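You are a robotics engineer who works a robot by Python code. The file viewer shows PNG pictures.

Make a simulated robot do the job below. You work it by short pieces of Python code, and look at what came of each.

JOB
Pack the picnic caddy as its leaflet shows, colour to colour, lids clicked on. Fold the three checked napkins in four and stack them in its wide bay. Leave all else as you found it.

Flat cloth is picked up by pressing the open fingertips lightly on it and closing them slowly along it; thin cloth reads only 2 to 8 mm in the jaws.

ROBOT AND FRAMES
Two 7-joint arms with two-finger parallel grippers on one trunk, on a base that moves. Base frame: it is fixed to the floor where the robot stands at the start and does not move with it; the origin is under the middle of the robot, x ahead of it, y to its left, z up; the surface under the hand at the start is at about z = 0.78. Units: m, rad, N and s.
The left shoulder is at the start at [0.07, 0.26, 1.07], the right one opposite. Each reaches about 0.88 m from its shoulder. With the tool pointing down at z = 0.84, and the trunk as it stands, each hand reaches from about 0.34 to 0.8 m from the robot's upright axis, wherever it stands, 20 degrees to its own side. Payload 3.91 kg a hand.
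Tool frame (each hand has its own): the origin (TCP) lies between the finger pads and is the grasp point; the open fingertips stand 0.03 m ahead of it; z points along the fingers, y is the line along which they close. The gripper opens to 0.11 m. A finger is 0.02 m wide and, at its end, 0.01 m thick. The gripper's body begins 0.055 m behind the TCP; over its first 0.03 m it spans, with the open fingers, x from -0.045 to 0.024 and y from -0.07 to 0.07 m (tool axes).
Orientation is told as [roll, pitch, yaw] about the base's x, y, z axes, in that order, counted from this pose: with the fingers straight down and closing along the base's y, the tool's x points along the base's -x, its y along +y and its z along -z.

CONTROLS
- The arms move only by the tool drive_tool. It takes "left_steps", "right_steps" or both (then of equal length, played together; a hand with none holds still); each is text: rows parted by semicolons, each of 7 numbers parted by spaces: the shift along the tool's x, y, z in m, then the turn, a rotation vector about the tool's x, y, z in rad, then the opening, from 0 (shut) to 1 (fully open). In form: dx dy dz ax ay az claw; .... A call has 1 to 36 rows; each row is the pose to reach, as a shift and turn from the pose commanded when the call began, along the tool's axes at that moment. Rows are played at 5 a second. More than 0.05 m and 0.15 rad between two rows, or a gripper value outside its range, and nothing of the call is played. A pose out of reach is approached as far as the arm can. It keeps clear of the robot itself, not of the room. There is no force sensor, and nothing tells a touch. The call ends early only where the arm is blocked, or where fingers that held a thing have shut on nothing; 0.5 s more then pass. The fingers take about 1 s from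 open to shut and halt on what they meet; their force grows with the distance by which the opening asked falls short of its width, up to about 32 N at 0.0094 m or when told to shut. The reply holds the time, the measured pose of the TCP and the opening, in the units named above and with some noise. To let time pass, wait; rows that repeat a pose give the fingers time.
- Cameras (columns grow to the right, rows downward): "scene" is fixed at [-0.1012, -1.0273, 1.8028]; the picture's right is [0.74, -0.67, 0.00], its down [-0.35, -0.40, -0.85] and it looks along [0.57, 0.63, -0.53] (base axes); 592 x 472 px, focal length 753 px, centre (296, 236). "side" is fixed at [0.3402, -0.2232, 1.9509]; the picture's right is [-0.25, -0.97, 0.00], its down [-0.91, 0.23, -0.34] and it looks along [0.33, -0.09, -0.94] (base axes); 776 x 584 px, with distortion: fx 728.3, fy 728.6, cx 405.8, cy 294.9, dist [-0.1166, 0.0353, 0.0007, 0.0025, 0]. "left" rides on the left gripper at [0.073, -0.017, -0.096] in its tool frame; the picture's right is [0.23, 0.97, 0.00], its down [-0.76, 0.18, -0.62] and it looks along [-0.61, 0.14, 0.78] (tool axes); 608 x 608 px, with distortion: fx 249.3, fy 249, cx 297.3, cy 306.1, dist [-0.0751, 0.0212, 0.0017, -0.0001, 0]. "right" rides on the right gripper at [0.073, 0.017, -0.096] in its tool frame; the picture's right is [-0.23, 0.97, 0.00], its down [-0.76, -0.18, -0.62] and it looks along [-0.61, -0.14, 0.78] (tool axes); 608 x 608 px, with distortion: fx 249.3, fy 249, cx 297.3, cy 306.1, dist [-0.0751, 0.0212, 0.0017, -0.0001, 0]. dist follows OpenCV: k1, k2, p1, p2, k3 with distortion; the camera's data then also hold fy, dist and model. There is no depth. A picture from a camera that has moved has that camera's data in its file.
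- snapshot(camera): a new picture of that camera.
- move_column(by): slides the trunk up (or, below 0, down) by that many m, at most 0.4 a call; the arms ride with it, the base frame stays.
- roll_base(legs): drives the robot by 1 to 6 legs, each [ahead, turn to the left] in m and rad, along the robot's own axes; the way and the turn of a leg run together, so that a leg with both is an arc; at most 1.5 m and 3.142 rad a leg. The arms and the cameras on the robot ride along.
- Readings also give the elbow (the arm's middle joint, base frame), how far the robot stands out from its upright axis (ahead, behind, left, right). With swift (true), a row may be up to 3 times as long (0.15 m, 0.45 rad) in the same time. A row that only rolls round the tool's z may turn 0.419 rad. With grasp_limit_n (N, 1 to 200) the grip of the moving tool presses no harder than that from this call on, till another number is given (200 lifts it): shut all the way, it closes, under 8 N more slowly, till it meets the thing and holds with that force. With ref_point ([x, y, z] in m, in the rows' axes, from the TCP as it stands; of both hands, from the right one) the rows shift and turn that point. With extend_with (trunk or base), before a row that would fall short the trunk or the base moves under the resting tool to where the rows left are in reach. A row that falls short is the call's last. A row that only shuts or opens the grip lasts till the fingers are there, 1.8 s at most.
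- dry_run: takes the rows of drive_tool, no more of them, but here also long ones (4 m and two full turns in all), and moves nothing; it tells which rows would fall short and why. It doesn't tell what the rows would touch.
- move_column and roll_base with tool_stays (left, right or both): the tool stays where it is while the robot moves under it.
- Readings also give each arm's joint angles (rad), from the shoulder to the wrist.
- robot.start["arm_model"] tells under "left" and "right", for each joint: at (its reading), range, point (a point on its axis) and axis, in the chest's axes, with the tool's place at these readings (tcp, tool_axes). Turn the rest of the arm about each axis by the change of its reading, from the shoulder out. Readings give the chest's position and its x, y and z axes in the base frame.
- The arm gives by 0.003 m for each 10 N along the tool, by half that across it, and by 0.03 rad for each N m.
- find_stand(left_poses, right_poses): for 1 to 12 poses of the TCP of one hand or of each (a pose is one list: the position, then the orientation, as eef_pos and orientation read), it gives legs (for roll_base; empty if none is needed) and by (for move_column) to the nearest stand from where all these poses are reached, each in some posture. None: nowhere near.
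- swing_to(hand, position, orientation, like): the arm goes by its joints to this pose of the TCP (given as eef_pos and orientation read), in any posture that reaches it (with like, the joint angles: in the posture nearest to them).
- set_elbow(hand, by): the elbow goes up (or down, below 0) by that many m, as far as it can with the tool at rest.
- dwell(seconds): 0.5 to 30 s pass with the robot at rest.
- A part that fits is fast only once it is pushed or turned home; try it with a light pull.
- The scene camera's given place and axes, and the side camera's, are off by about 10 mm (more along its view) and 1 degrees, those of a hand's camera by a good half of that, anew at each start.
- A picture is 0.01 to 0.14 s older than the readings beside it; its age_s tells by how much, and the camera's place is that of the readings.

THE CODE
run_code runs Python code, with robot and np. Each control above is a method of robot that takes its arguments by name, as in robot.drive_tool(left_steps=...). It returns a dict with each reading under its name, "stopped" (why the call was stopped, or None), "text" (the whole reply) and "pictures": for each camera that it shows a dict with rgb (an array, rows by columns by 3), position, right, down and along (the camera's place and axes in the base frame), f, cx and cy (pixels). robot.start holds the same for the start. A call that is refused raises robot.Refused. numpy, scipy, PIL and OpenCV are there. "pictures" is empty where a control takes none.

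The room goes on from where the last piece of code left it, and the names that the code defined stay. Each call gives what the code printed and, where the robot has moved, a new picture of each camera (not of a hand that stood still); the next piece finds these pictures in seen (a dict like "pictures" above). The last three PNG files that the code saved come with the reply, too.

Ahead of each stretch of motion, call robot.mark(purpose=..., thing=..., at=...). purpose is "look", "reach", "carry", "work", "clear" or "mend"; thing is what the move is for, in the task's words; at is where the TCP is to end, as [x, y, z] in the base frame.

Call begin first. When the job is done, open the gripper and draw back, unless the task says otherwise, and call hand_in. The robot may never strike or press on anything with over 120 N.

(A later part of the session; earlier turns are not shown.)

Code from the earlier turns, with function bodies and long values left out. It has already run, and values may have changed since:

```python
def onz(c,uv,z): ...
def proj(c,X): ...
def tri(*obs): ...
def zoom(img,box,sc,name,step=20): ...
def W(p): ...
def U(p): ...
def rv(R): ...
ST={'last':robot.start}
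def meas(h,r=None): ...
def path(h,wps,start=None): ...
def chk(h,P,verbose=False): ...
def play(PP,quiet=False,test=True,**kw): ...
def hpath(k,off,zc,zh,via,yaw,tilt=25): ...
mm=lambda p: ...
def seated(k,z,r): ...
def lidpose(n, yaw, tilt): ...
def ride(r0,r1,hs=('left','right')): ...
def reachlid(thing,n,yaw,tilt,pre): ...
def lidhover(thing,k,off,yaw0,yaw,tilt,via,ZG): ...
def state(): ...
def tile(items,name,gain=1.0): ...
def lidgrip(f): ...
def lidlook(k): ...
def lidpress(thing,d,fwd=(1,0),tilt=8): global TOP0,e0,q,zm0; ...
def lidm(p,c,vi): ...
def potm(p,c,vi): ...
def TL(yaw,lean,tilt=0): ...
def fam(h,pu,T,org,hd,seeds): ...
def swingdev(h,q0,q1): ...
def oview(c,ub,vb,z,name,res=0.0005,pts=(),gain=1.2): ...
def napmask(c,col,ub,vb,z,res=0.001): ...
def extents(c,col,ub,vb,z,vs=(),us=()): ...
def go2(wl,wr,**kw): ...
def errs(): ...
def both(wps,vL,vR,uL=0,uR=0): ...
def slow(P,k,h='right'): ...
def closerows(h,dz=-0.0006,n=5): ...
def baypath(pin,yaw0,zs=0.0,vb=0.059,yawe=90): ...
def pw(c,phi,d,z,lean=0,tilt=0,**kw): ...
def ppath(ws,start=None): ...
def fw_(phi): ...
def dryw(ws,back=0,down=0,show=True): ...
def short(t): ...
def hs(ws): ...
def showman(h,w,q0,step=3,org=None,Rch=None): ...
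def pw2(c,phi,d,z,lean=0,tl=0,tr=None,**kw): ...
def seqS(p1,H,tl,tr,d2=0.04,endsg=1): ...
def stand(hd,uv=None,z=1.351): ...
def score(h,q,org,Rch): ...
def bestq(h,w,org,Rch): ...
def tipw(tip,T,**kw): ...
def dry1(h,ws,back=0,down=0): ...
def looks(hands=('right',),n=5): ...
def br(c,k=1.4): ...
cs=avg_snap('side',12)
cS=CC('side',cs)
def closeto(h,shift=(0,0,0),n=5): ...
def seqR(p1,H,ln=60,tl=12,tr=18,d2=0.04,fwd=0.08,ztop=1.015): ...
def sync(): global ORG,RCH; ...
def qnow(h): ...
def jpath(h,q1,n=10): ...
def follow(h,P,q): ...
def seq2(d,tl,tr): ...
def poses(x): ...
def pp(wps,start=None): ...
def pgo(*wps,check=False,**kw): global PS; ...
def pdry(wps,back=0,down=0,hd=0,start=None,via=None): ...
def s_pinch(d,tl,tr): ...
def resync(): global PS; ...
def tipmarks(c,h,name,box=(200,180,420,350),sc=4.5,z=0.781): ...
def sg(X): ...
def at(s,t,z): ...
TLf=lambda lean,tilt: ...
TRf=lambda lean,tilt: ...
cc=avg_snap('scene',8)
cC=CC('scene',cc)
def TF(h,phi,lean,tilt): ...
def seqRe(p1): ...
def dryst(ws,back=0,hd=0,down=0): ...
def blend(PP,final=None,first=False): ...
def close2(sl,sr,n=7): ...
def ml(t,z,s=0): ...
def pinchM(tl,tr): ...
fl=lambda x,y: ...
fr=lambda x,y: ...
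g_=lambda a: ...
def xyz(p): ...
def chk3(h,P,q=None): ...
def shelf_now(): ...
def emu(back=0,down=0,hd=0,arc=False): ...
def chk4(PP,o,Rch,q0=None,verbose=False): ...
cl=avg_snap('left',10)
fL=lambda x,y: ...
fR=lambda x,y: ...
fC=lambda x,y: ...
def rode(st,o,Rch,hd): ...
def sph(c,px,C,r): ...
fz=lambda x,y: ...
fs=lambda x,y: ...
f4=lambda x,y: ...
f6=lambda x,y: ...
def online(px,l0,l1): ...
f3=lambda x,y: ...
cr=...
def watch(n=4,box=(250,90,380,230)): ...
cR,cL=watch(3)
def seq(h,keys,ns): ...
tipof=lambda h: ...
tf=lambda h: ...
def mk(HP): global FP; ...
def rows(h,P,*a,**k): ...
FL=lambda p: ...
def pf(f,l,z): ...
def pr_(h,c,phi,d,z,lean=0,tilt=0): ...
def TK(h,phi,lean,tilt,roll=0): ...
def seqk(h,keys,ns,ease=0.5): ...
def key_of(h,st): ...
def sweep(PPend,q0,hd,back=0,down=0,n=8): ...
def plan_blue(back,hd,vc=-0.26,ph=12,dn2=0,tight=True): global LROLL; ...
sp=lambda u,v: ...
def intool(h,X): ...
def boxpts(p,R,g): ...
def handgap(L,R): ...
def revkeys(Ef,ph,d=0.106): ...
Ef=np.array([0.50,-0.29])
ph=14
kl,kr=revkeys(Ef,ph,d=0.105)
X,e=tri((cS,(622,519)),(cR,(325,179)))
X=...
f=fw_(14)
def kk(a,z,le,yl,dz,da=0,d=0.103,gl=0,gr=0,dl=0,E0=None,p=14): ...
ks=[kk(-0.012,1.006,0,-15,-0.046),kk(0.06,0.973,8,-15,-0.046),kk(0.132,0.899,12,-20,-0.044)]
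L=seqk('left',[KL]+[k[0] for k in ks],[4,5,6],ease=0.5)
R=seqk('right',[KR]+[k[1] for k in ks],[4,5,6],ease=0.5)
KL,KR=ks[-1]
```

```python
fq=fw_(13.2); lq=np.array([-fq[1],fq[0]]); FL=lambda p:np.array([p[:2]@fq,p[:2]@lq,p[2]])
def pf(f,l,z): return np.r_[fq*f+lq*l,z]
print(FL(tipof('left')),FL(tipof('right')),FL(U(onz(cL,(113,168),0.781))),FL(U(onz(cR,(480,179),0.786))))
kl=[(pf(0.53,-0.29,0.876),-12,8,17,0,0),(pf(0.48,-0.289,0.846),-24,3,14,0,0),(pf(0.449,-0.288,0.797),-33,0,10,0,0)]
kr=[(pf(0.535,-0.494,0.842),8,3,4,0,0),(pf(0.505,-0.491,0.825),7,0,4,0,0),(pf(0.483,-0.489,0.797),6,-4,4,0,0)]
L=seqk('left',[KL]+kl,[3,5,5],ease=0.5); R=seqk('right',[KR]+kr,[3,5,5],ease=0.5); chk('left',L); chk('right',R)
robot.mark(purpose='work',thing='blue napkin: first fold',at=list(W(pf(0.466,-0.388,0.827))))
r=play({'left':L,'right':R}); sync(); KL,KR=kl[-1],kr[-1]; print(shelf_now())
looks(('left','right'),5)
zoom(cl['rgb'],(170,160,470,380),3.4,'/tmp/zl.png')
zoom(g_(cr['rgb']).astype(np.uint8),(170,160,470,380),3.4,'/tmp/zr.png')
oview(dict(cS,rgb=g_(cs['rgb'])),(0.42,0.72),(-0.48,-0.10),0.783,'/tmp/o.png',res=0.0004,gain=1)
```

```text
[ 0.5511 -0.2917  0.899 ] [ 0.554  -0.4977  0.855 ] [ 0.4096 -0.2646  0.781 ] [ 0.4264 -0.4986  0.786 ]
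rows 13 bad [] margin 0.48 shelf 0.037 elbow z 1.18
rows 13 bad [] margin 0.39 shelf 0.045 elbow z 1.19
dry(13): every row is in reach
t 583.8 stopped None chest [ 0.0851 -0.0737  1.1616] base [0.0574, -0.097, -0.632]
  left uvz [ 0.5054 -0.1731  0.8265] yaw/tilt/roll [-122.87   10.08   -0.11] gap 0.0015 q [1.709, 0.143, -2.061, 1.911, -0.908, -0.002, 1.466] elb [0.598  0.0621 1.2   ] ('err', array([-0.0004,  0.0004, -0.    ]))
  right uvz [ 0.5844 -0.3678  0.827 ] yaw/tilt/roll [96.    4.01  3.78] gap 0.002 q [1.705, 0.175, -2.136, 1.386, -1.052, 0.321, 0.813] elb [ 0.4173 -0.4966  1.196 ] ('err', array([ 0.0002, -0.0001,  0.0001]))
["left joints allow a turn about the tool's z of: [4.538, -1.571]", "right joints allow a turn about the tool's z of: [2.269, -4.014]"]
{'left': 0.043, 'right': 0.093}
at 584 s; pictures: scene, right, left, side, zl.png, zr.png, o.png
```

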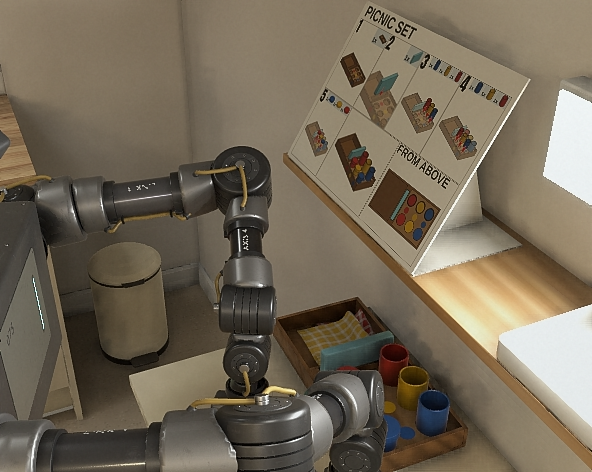

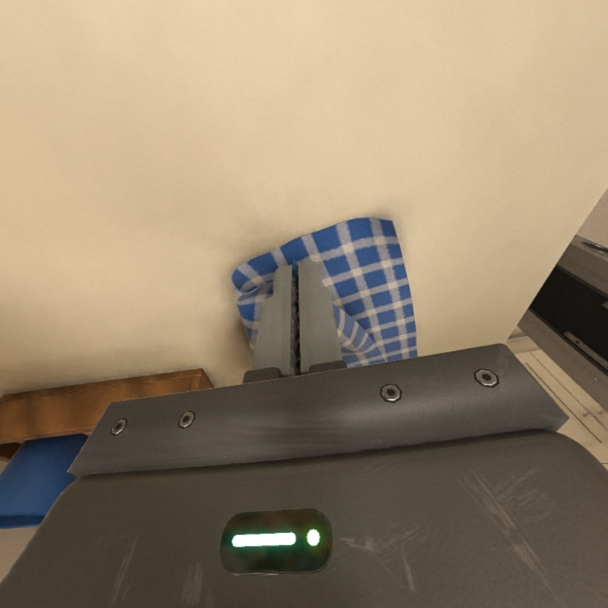

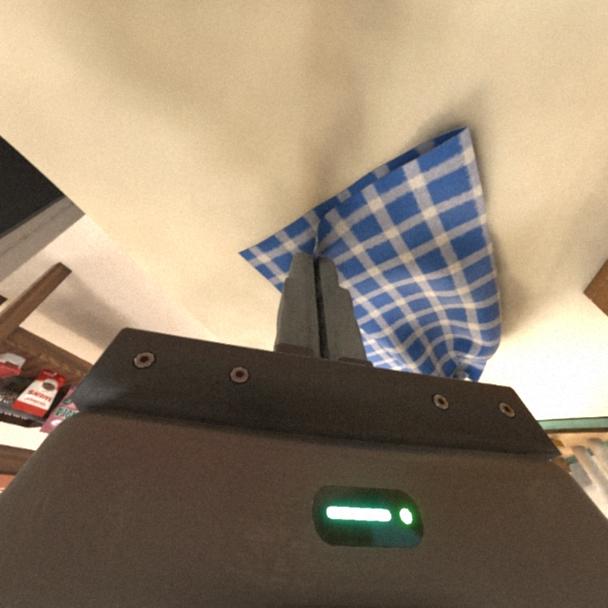

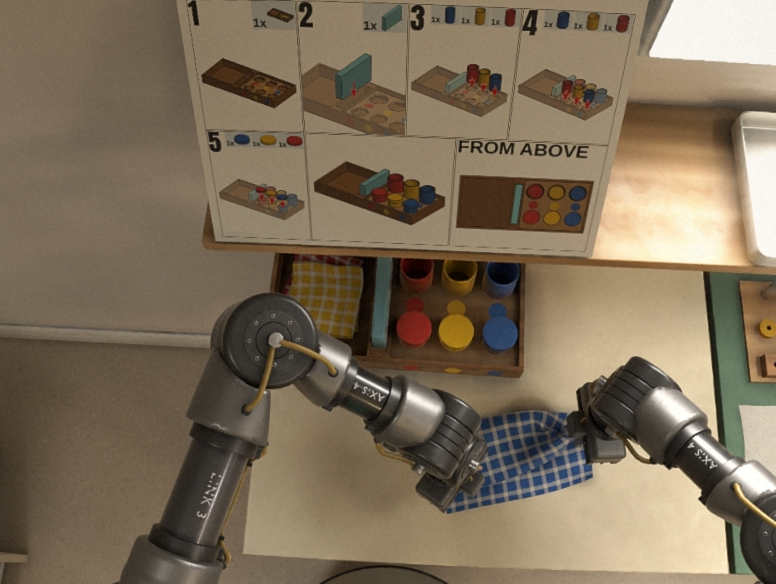

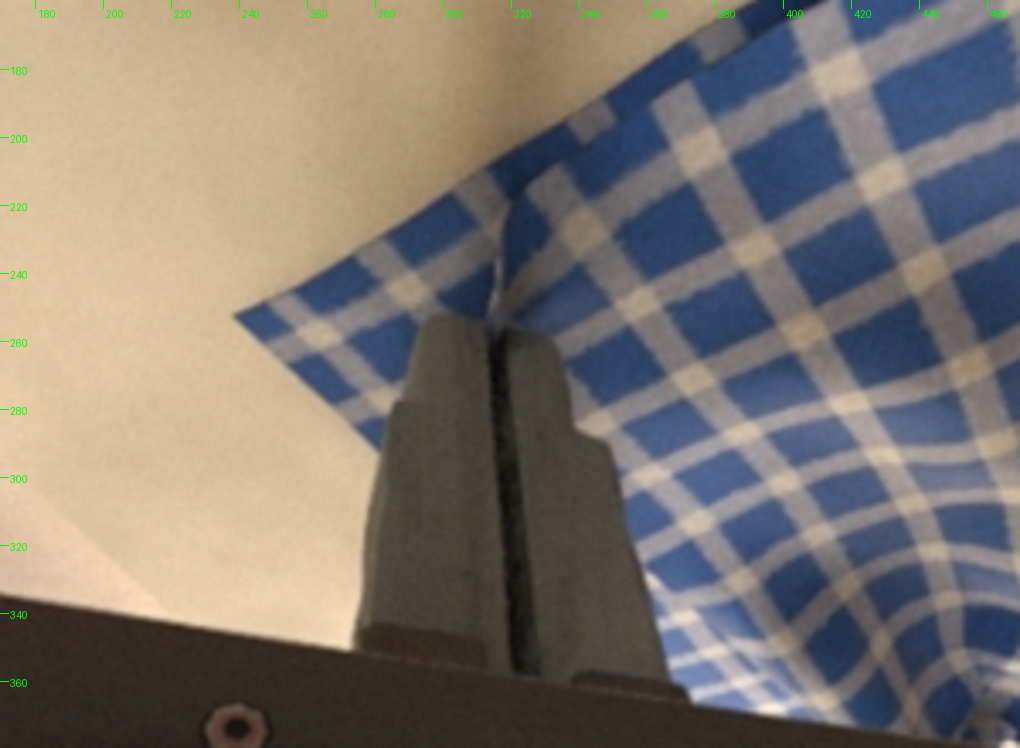

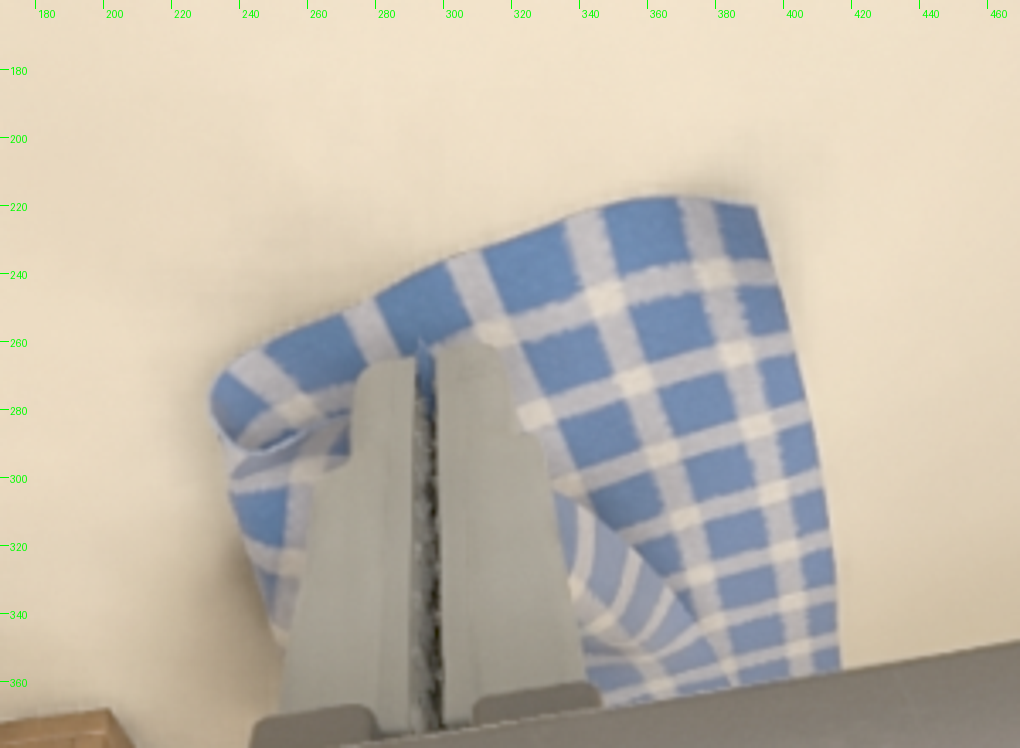

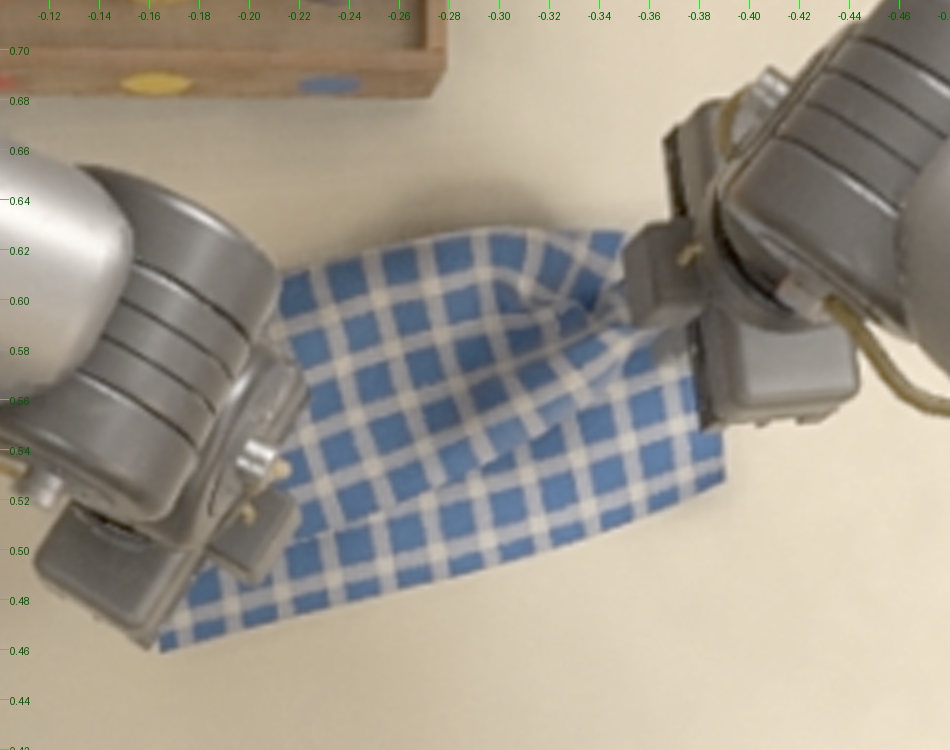

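```python
kl=[(pf(0.443,-0.288,0.802),-33,0,10,0,0),(pf(0.436,-0.288,0.797),-33,0,10,0,0)]
kr=[(pf(0.467,-0.492,0.808),7,-5,4,0,0),(pf(0.449,-0.494,0.799),8,-8,4,0,0)]
L=seqk('left',[KL]+kl,[3,4],ease=0.5); R=seqk('right',[KR]+kr,[3,4],ease=0.5)
r=play({'left':L,'right':R}); sync(); KL,KR=kl[-1],kr[-1]
looks(('left','right'),5)
zoom(cl['rgb'],(220,100,540,400),3,'/tmp/zl.png')
zoom(g_(cr['rgb']).astype(np.uint8),(140,180,420,380),3.8,'/tmp/zr.png')
oview(dict(cS,rgb=g_(cs['rgb'])),(0.42,0.72),(-0.48,-0.10),0.783,'/tmp/o.png',res=0.0004,gain=1)
```

```text
dry(7): every row is in reach
t 585.6 stopped None chest [ 0.0849 -0.0736  1.1616] base [0.0574, -0.097, -0.632]
  left uvz [ 0.4931 -0.1767  0.8265] yaw/tilt/roll [-122.76   10.08    0.  ] gap 0.0015 q [1.703, 0.124, -2.051, 1.932, -0.916, -0.021, 1.503] elb [0.5961 0.0552 1.198 ] ('err', array([ 0.    , -0.0003, -0.    ]))
  right uvz [ 0.554  -0.3798  0.8286] yaw/tilt/roll [97.32  4.13  7.79] gap 0.002 q [1.717, 0.215, -2.14, 1.463, -1.094, 0.346, 0.801] elb [ 0.41   -0.5095  1.2   ] ('err', array([-0.0004,  0.0001, -0.    ]))
["left joints allow a turn about the tool's z of: [4.538, -1.571]", "right joints allow a turn about the tool's z of: [2.269, -4.014]"]
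at 586 s; pictures: scene, right, left, side, zl.png, zr.png, o.png
```

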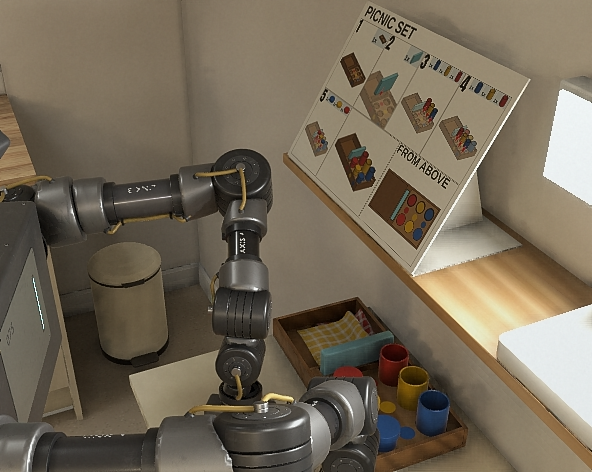

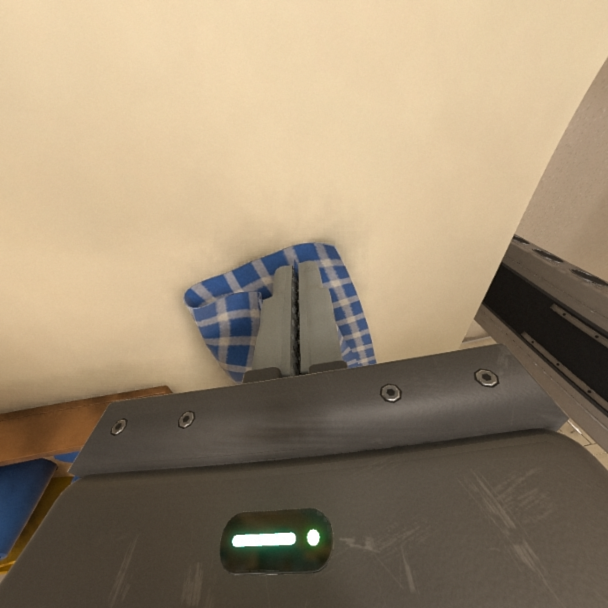

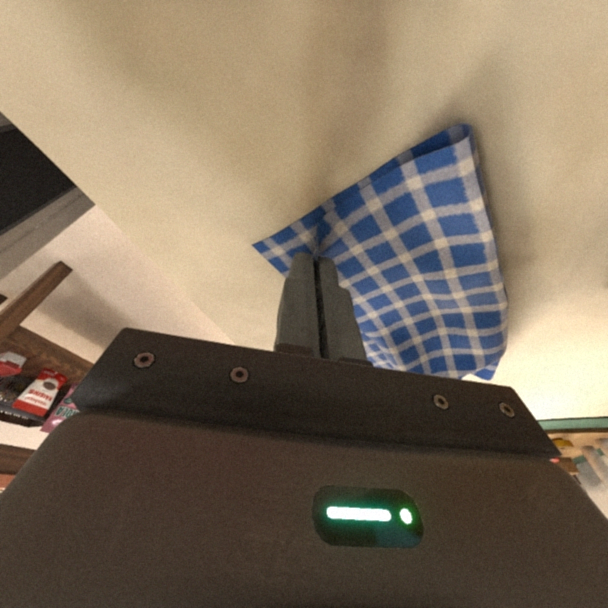

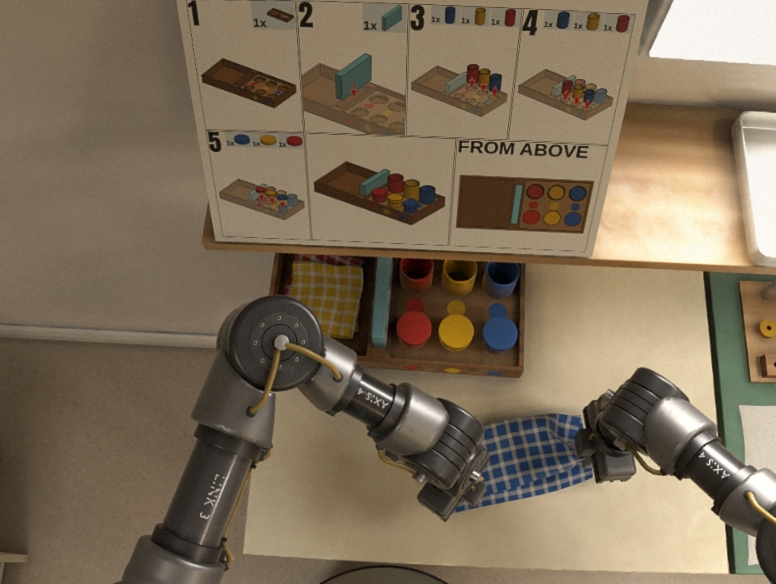

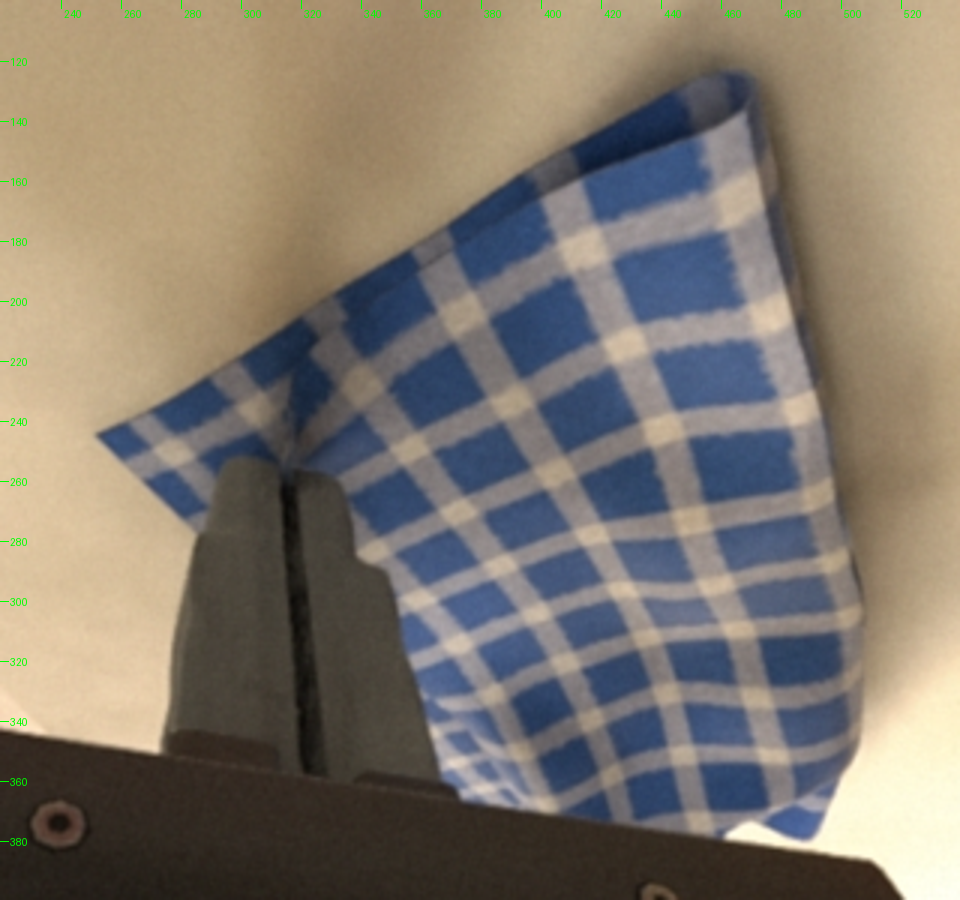

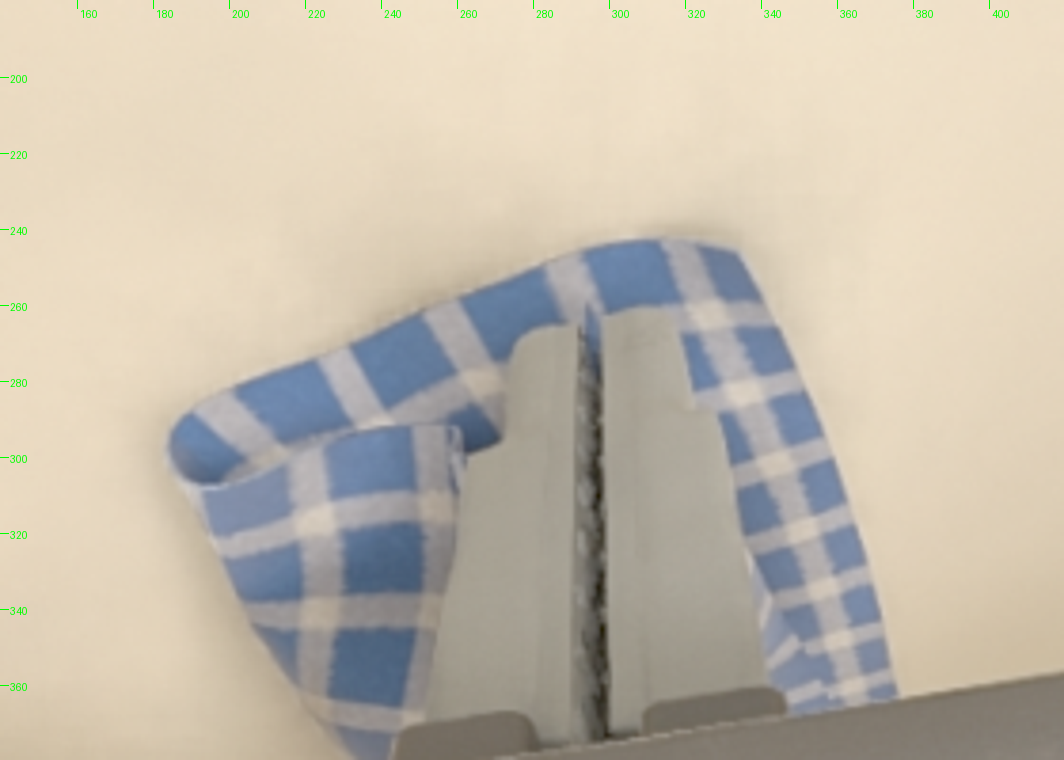

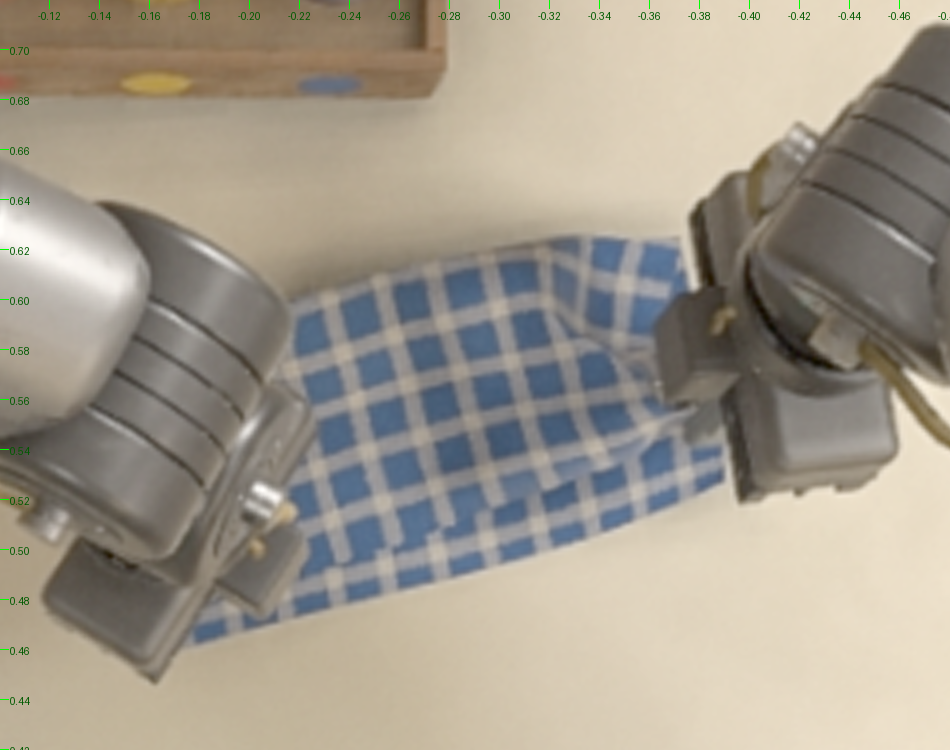

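```python
kl=[(pf(0.433,-0.288,0.797),-33,0,10,0,0)]
kr=[(pf(0.438,-0.495,0.799),8,-8,4,0,0)]
L=seqk('left',[KL]+kl,[3],ease=0.3); R=seqk('right',[KR]+kr,[3],ease=0.3)
dL=-np.r_[fw_(-33),0]
kl2=[(kl[0][0]+0.003*dL,-33,0,10,0,0.026),(kl[0][0]+0.012*dL+[0,0,0.014],-33,0,10,0,0.034),(kl[0][0]+0.012*dL+[0,0,0.052],-33,0,10,0,0.045)]
kr2=[(pf(0.434,-0.496,0.80),8,-6,4,0,0.03),(pf(0.423,-0.498,0.815),8,-3,4,0,0.04),(pf(0.423,-0.498,0.85),8,0,4,0,0.05)]
L+=seqk('left',kl+kl2,[4,3,3],ease=0); R+=seqk('right',kr+kr2,[4,3,3],ease=0)
robot.mark(purpose='clear',thing='blue napkin',at=list(W(pf(0.424,-0.39,0.88))))
r=play({'left':L,'right':R}); sync(); KL,KR=kl2[-1],kr2[-1]
looks(('left','right'),5)
zoom(cl['rgb'],(220,100,540,400),3,'/tmp/zl.png')
zoom(g_(cr['rgb']).astype(np.uint8),(140,160,420,380),3.8,'/tmp/zr.png')
oview(dict(cS,rgb=g_(cs['rgb'])),(0.42,0.72),(-0.48,-0.10),0.783,'/tmp/o.png',res=0.0004,gain=1)
```

```text
dry(13): every row is in reach
t 588.7 stopped None chest [ 0.0853 -0.0735  1.161 ] base [0.0574, -0.097, -0.632]
  left uvz [ 0.4795 -0.1703  0.8789] yaw/tilt/roll [-122.7   10.2    0. ] gap 0.0452 q [1.817, 0.143, -1.988, 2.049, -0.946, 0.042, 1.613] elb [0.5914 0.0631 1.241 ] ('err', array([-0.0006,  0.0003,  0.0004]))
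  right uvz [ 0.5258 -0.3902  0.8802] yaw/tilt/roll [97.83  4.07 -0.11] gap 0.0503 q [1.834, 0.382, -2.08, 1.78, -1.063, 0.199, 0.932] elb [ 0.3714 -0.5614  1.241 ] ('err', array([0.    , 0.0001, 0.0003]))
["left joints allow a turn about the tool's z of: [4.712, -1.396]", "right joints allow a turn about the tool's z of: [2.094, -4.014]"]
at 589 s; pictures: scene, right, left, side, zl.png, zr.png, o.png
```

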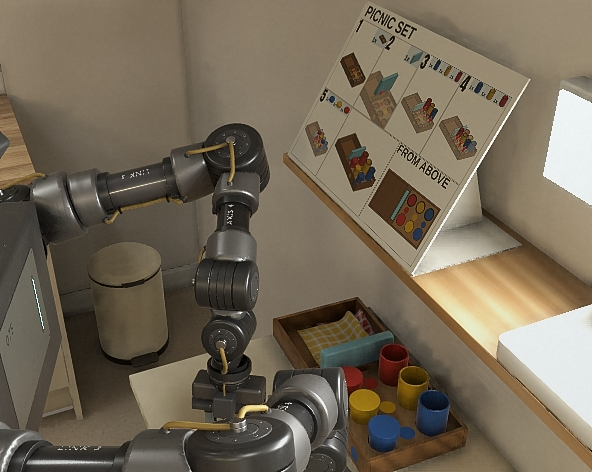

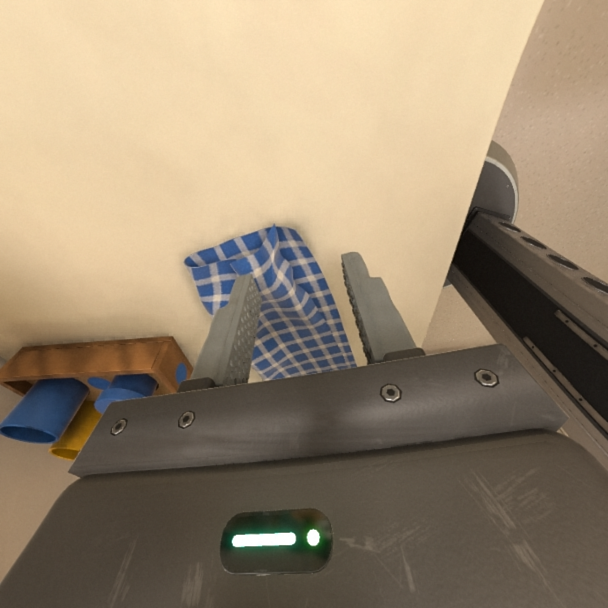

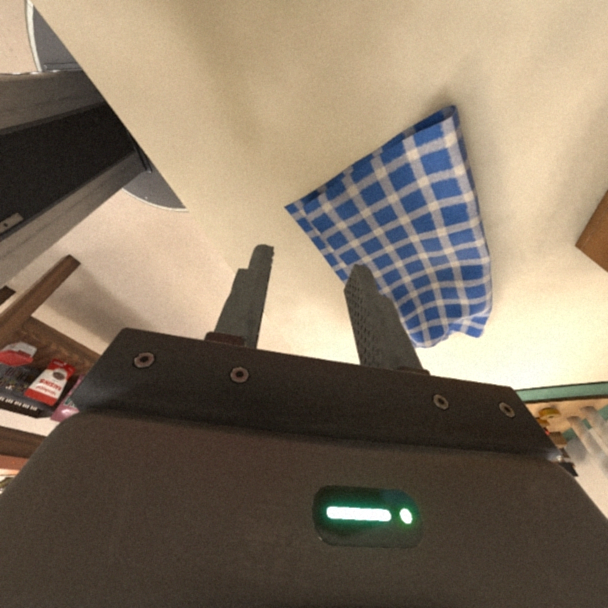

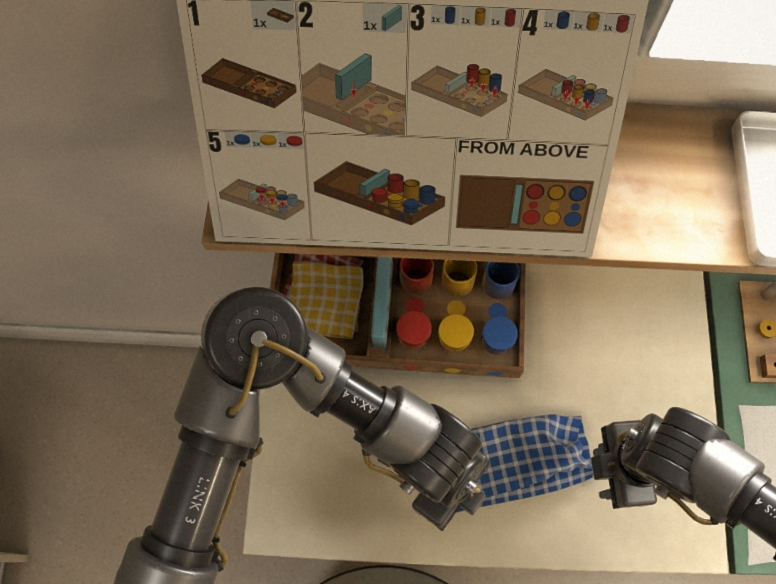

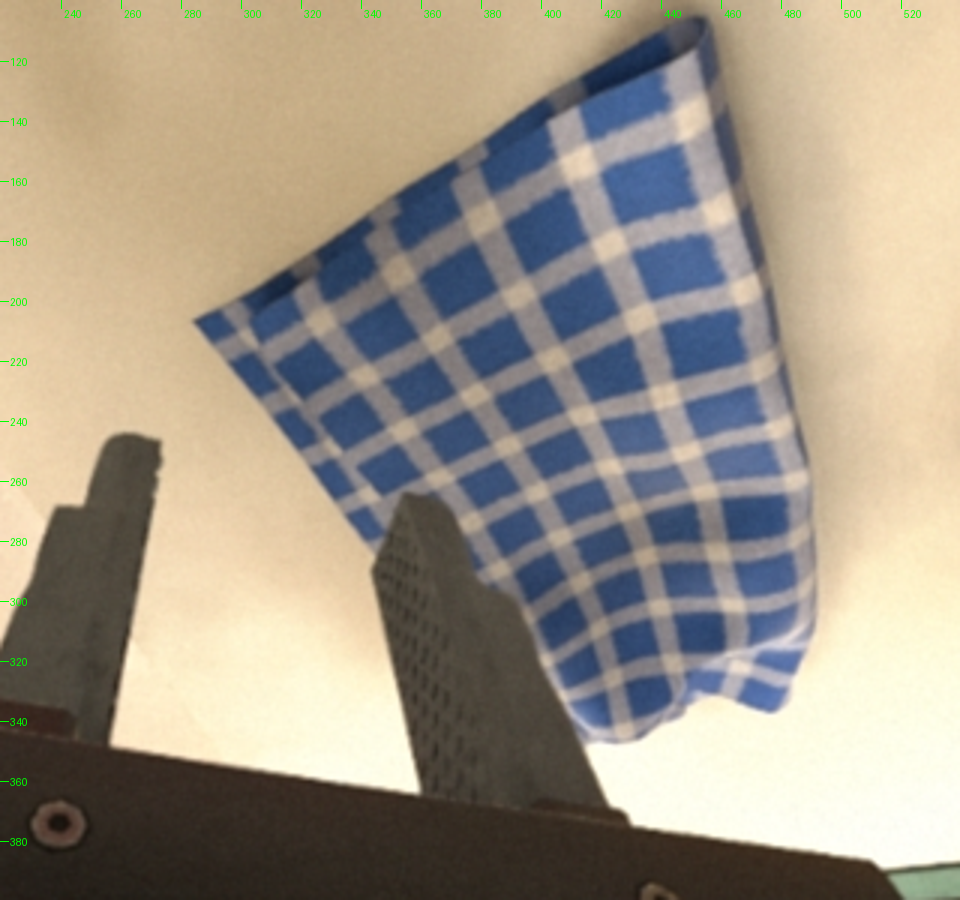

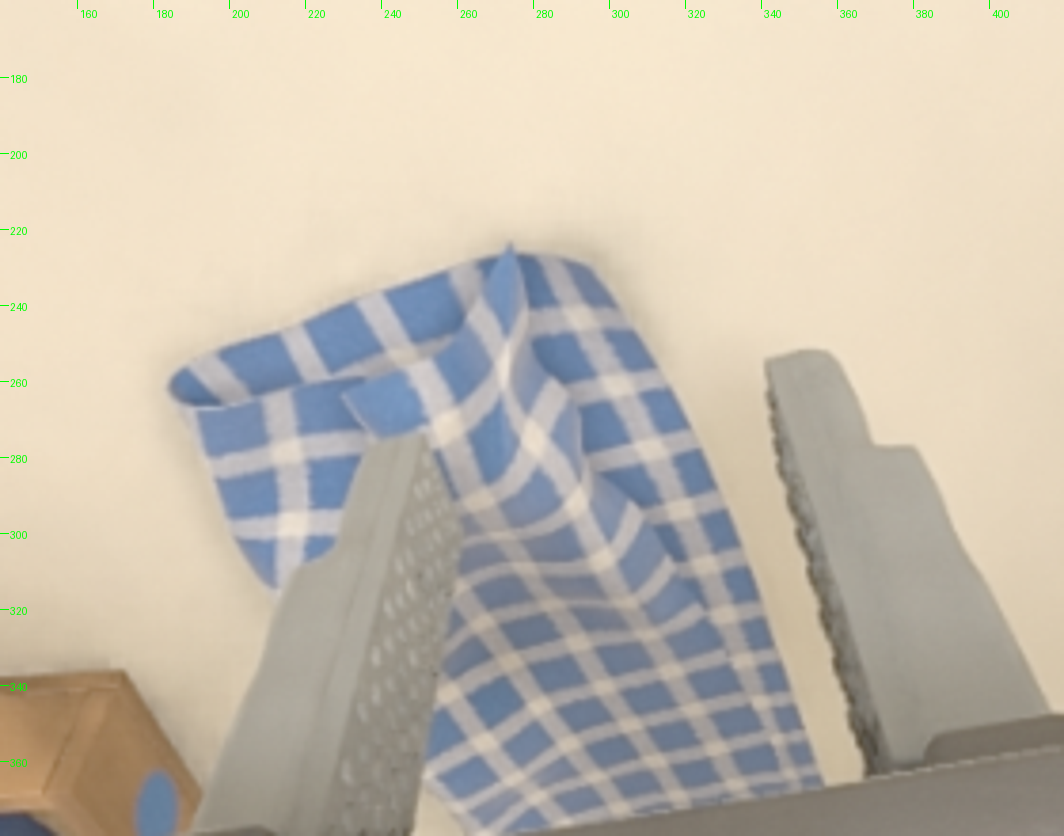

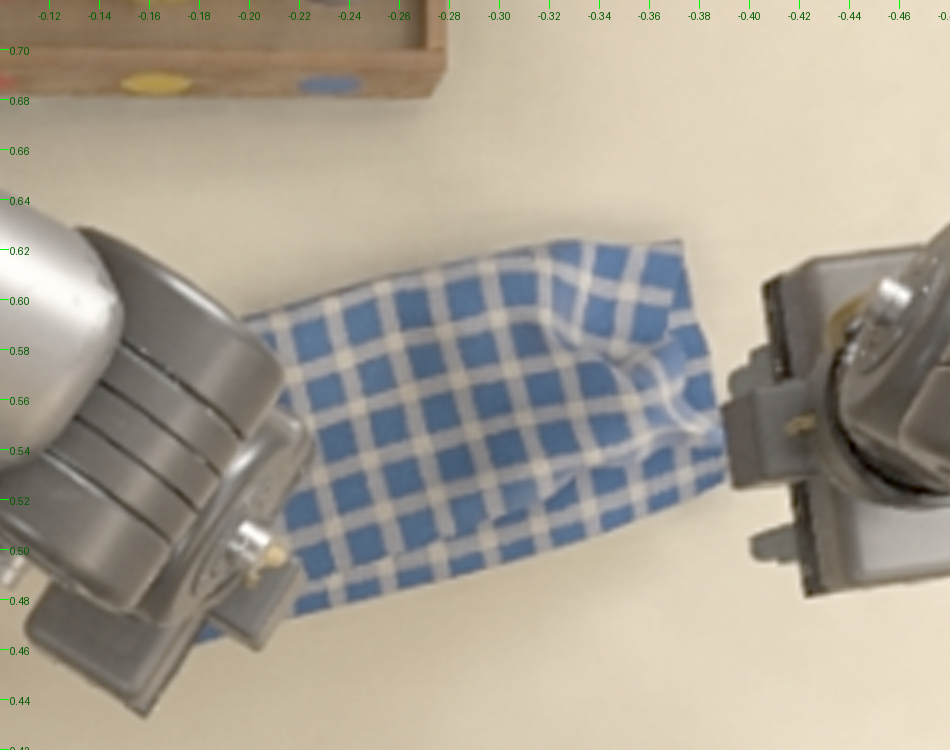

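```python
pq=13.2-90
kl=[(pf(0.495,-0.315,0.858),-56,0,11,0,0.052),(pf(0.518,-0.378,0.828),pq,0,13,0,0.054),(pf(0.518,-0.3816,0.806),pq,0,13,0,0.054)]
kr=[(pf(0.410,-0.452,0.858),-34,0,8,0,0.054),(pf(0.430,-0.386,0.828),pq+2,0,14,0,0.054),(pf(0.432,-0.3816,0.806),pq,0,14,0,0.054)]
L=seqk('left',[KL]+kl,[7,8,3],ease=0.3); R=seqk('right',[KR]+kr,[7,8,3],ease=0.3); chk('left',L); chk('right',R); print(handgap(L,R))
print(max(np.linalg.norm(rv(b[1]@a[1].T)) for P in (L,R) for a,b in zip(P[:-1],P[1:])))
robot.mark(purpose='reach',thing='blue napkin: second fold',at=list(W(pf(0.475,-0.3816,0.835))))
r=play({'left':L,'right':R}); sync(); KL,KR=kl[-1],kr[-1]; print(shelf_now())
looks(('left','right'),6)
zoom(cl['rgb'],(200,180,440,340),4,'/tmp/zl.png'); zoom(g_(cr['rgb']).astype(np.uint8),(180,180,420,340),4,'/tmp/zr.png')
oview(dict(cS,rgb=g_(cs['rgb'])),(0.42,0.72),(-0.48,-0.10),0.783,'/tmp/o.png',res=0.0004,gain=1)
```

```text
rows 18 bad [] margin 0.30 shelf 0.047 elbow z 1.18
rows 18 bad [] margin 0.20 shelf 0.144 elbow z 1.18
[0.106, 0.101, 0.096, 0.091, 0.086, 0.081, 0.075, 0.067, 0.057, 0.051, 0.052, 0.043, 0.039, 0.038, 0.038, 0.038, 0.038, 0.038]
0.14685110634456608
dry(18): every row is in reach
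t 592.6 stopped None chest [ 0.0852 -0.0739  1.1612] base [0.0574, -0.097, -0.632]
  left uvz [ 0.5976 -0.252   0.8356] yaw/tilt/roll [-166.77   12.78   -0.11] gap 0.0522 q [1.735, -0.129, -2.234, 1.21, -0.871, 0.588, 0.421] elb [ 0.5613 -0.0302  1.203 ] ('err', array([-0.0004, -0.0003,  0.0004]))
  right uvz [ 0.5006 -0.2751  0.835 ] yaw/tilt/roll [13.44 14.09  0.11] gap 0.0534 q [1.642, 0.215, -1.934, 2.016, -1.138, -0.314, 2.782] elb [ 0.4125 -0.5077  1.177 ] ('err', array([-0.0001, -0.0006, -0.0001]))
["left joints allow a turn about the tool's z of: [3.665, -2.967]", "right joints allow a turn about the tool's z of: [0.175, -5.934]"]
{'left': 0.066, 'right': 0.203}
at 593 s; pictures: scene, right, left, side, zl.png, zr.png, o.png
```

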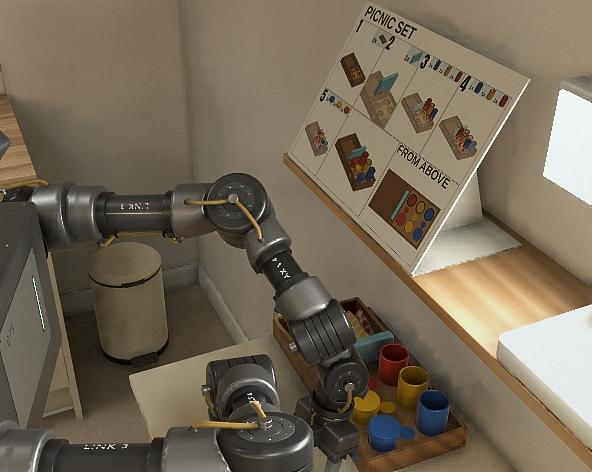

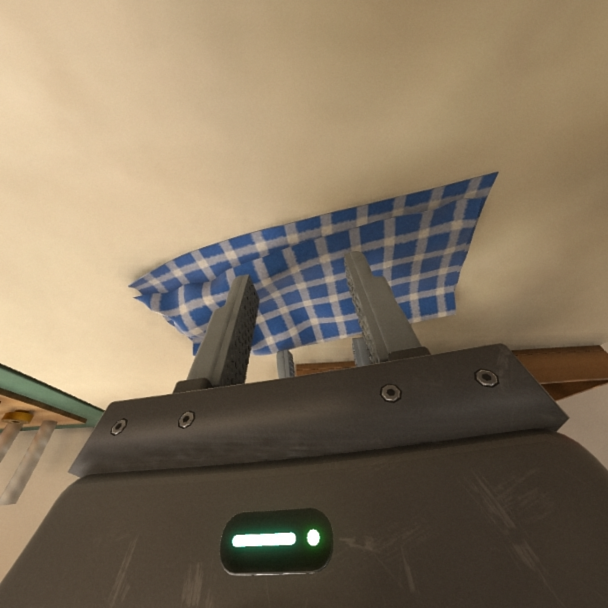

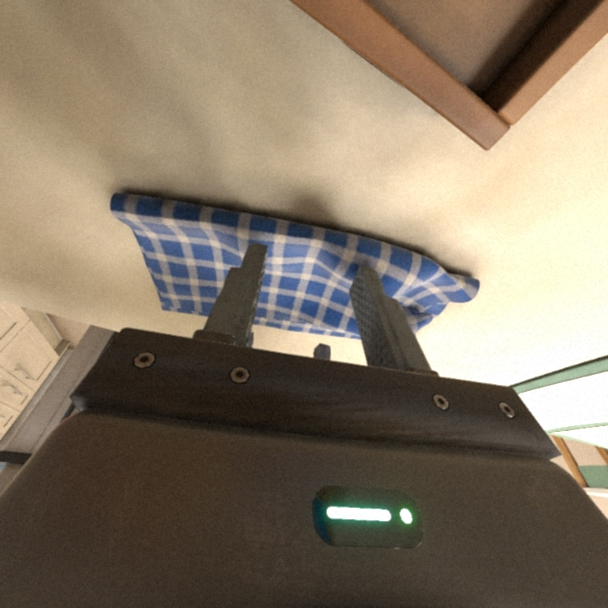

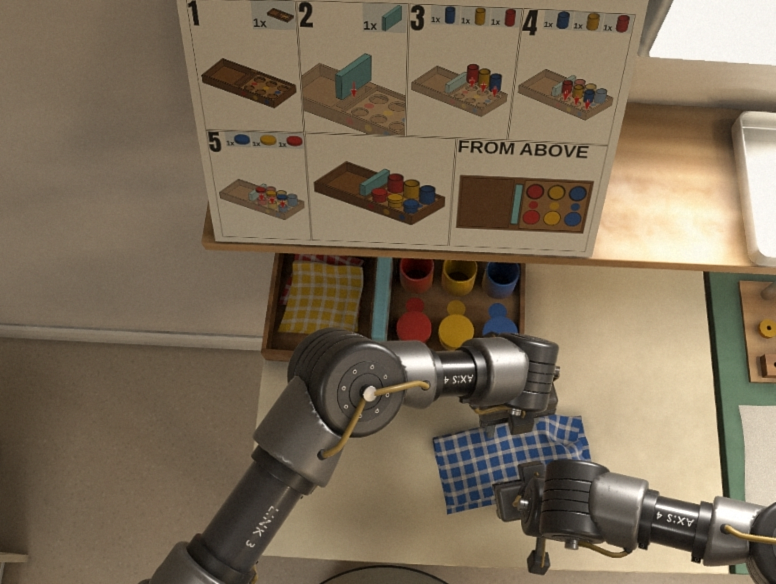

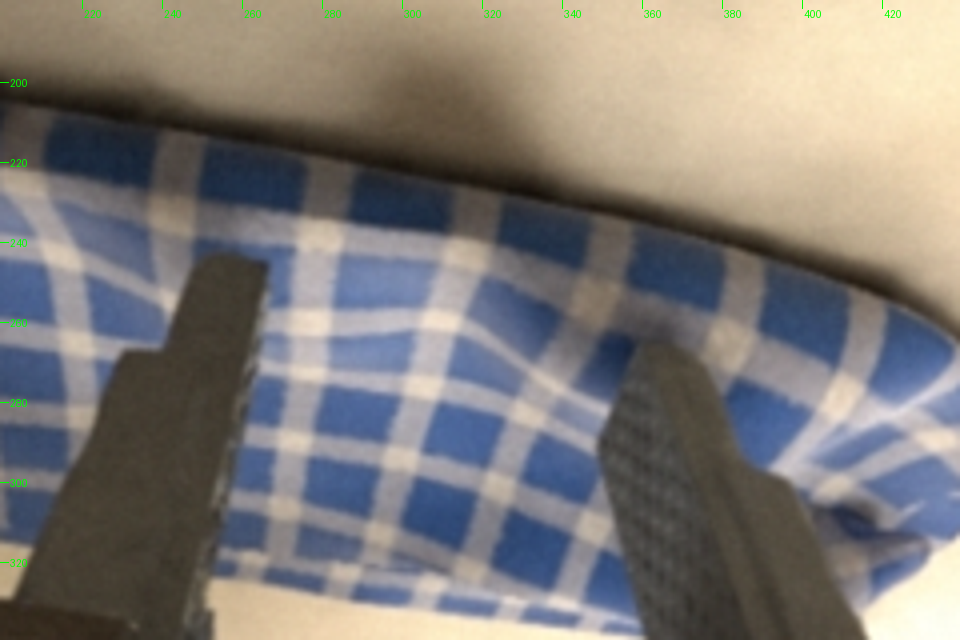

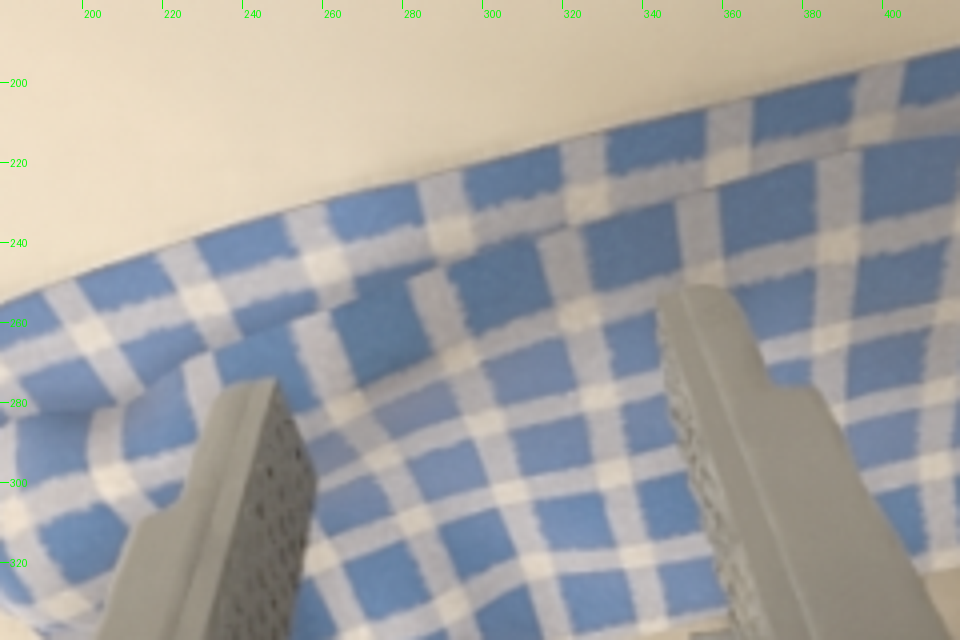

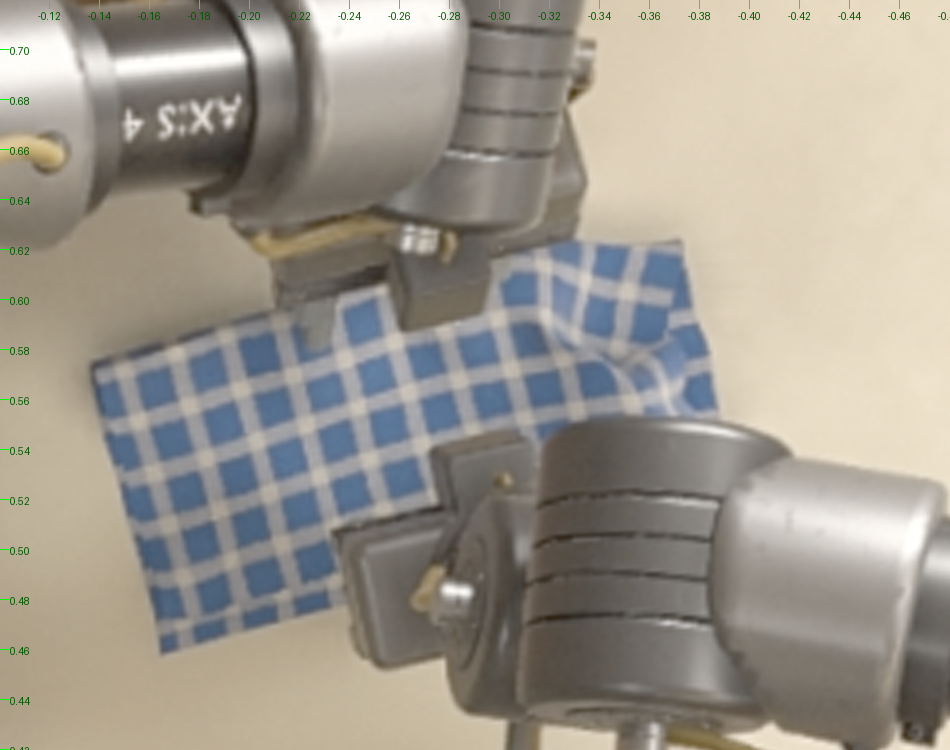

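```python
for p in [(230,238),(258,230),(290,222.5),(325,213),(362,205)]: print('low',p,FL(U(onz(cR,p,0.781))).round(4))
for p in [(229,267),(257,257),(286,247),(319,237),(354,227)]: print('up',p,FL(U(onz(cR,p,0.783))).round(4))
for p in [(210,207),(245,212),(282,219),(319,226),(353,234),(386,243)]: print('crease',p,FL(U(onz(cL,p,0.786))).round(4))
for nm,c,p,z in (('BL',cR,(498,171),0.781),('BR',cR,(128,286),0.785),('Kl',cL,(112,198),0.786),('Kr',cL,(479,284),0.786)): print(nm,FL(U(onz(c,p,z))).round(4))
for h,c in (('left',cL),('right',cR)):
    p,R_=meas(h); g=ST['last'][h+'_finger_gap']
    for s in (-1,1):
        X=p+R_@np.array([0.01,s*g/2,0.03]); print(h,s,FL(U(X)).round(4),proj(c,X))
```

```text
low (230, 238) [ 0.4115 -0.4186  0.781 ]
low (258, 230) [ 0.4107 -0.4005  0.781 ]
low (290, 222.5) [ 0.4107 -0.3809  0.781 ]
low (325, 213) [ 0.4098 -0.3602  0.781 ]
low (362, 205) [ 0.4099 -0.339   0.781 ]
up (229, 267) [ 0.4316 -0.4282  0.783 ]
up (257, 257) [ 0.4287 -0.4074  0.783 ]
up (286, 247) [ 0.4259 -0.3874  0.783 ]
up (319, 237) [ 0.4239 -0.3661  0.783 ]
up (354, 227) [ 0.4221 -0.3446  0.783 ]
crease (210, 207) [ 0.5296 -0.3172  0.786 ]
crease (245, 212) [ 0.5311 -0.3373  0.786 ]
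crease (282, 219) [ 0.5317 -0.3588  0.786 ]
crease (319, 226) [ 0.5326 -0.3808  0.786 ]
crease (353, 234) [ 0.5325 -0.4021  0.786 ]
crease (386, 243) [ 0.5317 -0.424   0.786 ]
BL [ 0.4067 -0.2657  0.781 ]
BR [ 0.426  -0.5023  0.785 ]
Kl [ 0.5228 -0.2596  0.786 ]
Kr [ 0.5176 -0.5048  0.786 ]
left -1 [ 0.5274 -0.3556  0.8042] [271.507  242.7753]
left 1 [ 0.5274 -0.4078  0.8041] [361.8259 262.0064]
right -1 [ 0.4223 -0.4088  0.8034] [249.6335 272.7824]
right 1 [ 0.422  -0.3554  0.8035] [342.2044 252.9396]
at 593 s; pictures: none, as the robot has not moved
```

```python
robot.mark(purpose='work',thing='blue napkin: pinch mid-line',at=list(W(pf(0.475,-0.383,0.812))))
pl=pf(0.519,-0.382,0.7828); pr=pf(0.430,-0.3845,0.7824); TLq=TF('left',pq,0,13); TRq=TF('right',pq+4,0,16)
up=np.array([0,0,0.008])
L=path('left',[tipw(pl+up,TLq,v=0.008,n=3),tipw(pl,TLq,v=0.004,n=3),tipw(pl,TLq,n=1),tipw(pl,TLq,g=0.028,n=5)])
R=path('right',[tipw(pr+up,TRq,v=0.008,n=3),tipw(pr,TRq,v=0.004,n=3),tipw(pr,TRq,n=1),tipw(pr,TRq,g=0.028,n=5)]); print(len(L),len(R))
r=play({'left':L,'right':R})
looks(('left','right'),4)
zoom(cl['rgb'],(200,190,440,350),4,'/tmp/zl.png'); zoom(g_(cr['rgb']).astype(np.uint8),(180,190,420,350),4,'/tmp/zr.png')
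oview(dict(cS,rgb=g_(cs['rgb'])),(0.42,0.72),(-0.48,-0.10),0.783,'/tmp/o.png',res=0.0004,gain=1)
```

```text
12 12
dry(12): every row is in reach
t 610.4 stopped None chest [ 0.0845 -0.0735  1.1603] base [0.0574, -0.097, -0.632]
  left uvz [ 0.5988 -0.2518  0.8126] yaw/tilt/roll [-166.66   12.89    0.  ] gap 0.0286 q [1.669, -0.131, -2.203, 1.15, -0.92, 0.55, 0.358] elb [ 0.5629 -0.0318  1.178 ] ('err', array([-0.0002,  0.0001,  0.0006]))
  right uvz [ 0.498  -0.2784  0.8127] yaw/tilt/roll [17.1 16.1 -0. ] gap 0.0279 q [1.602, 0.239, -1.977, 2.018, -1.068, -0.393, 2.672] elb [ 0.4091 -0.5163  1.16  ] ('err', array([-0.0006,  0.0002,  0.0015]))
["left joints allow a turn about the tool's z of: [3.665, -2.967]", "right joints allow a turn about the tool's z of: [0.349, -5.76]"]
at 610 s; pictures: scene, right, left, side, zl.png, zr.png, o.png
```

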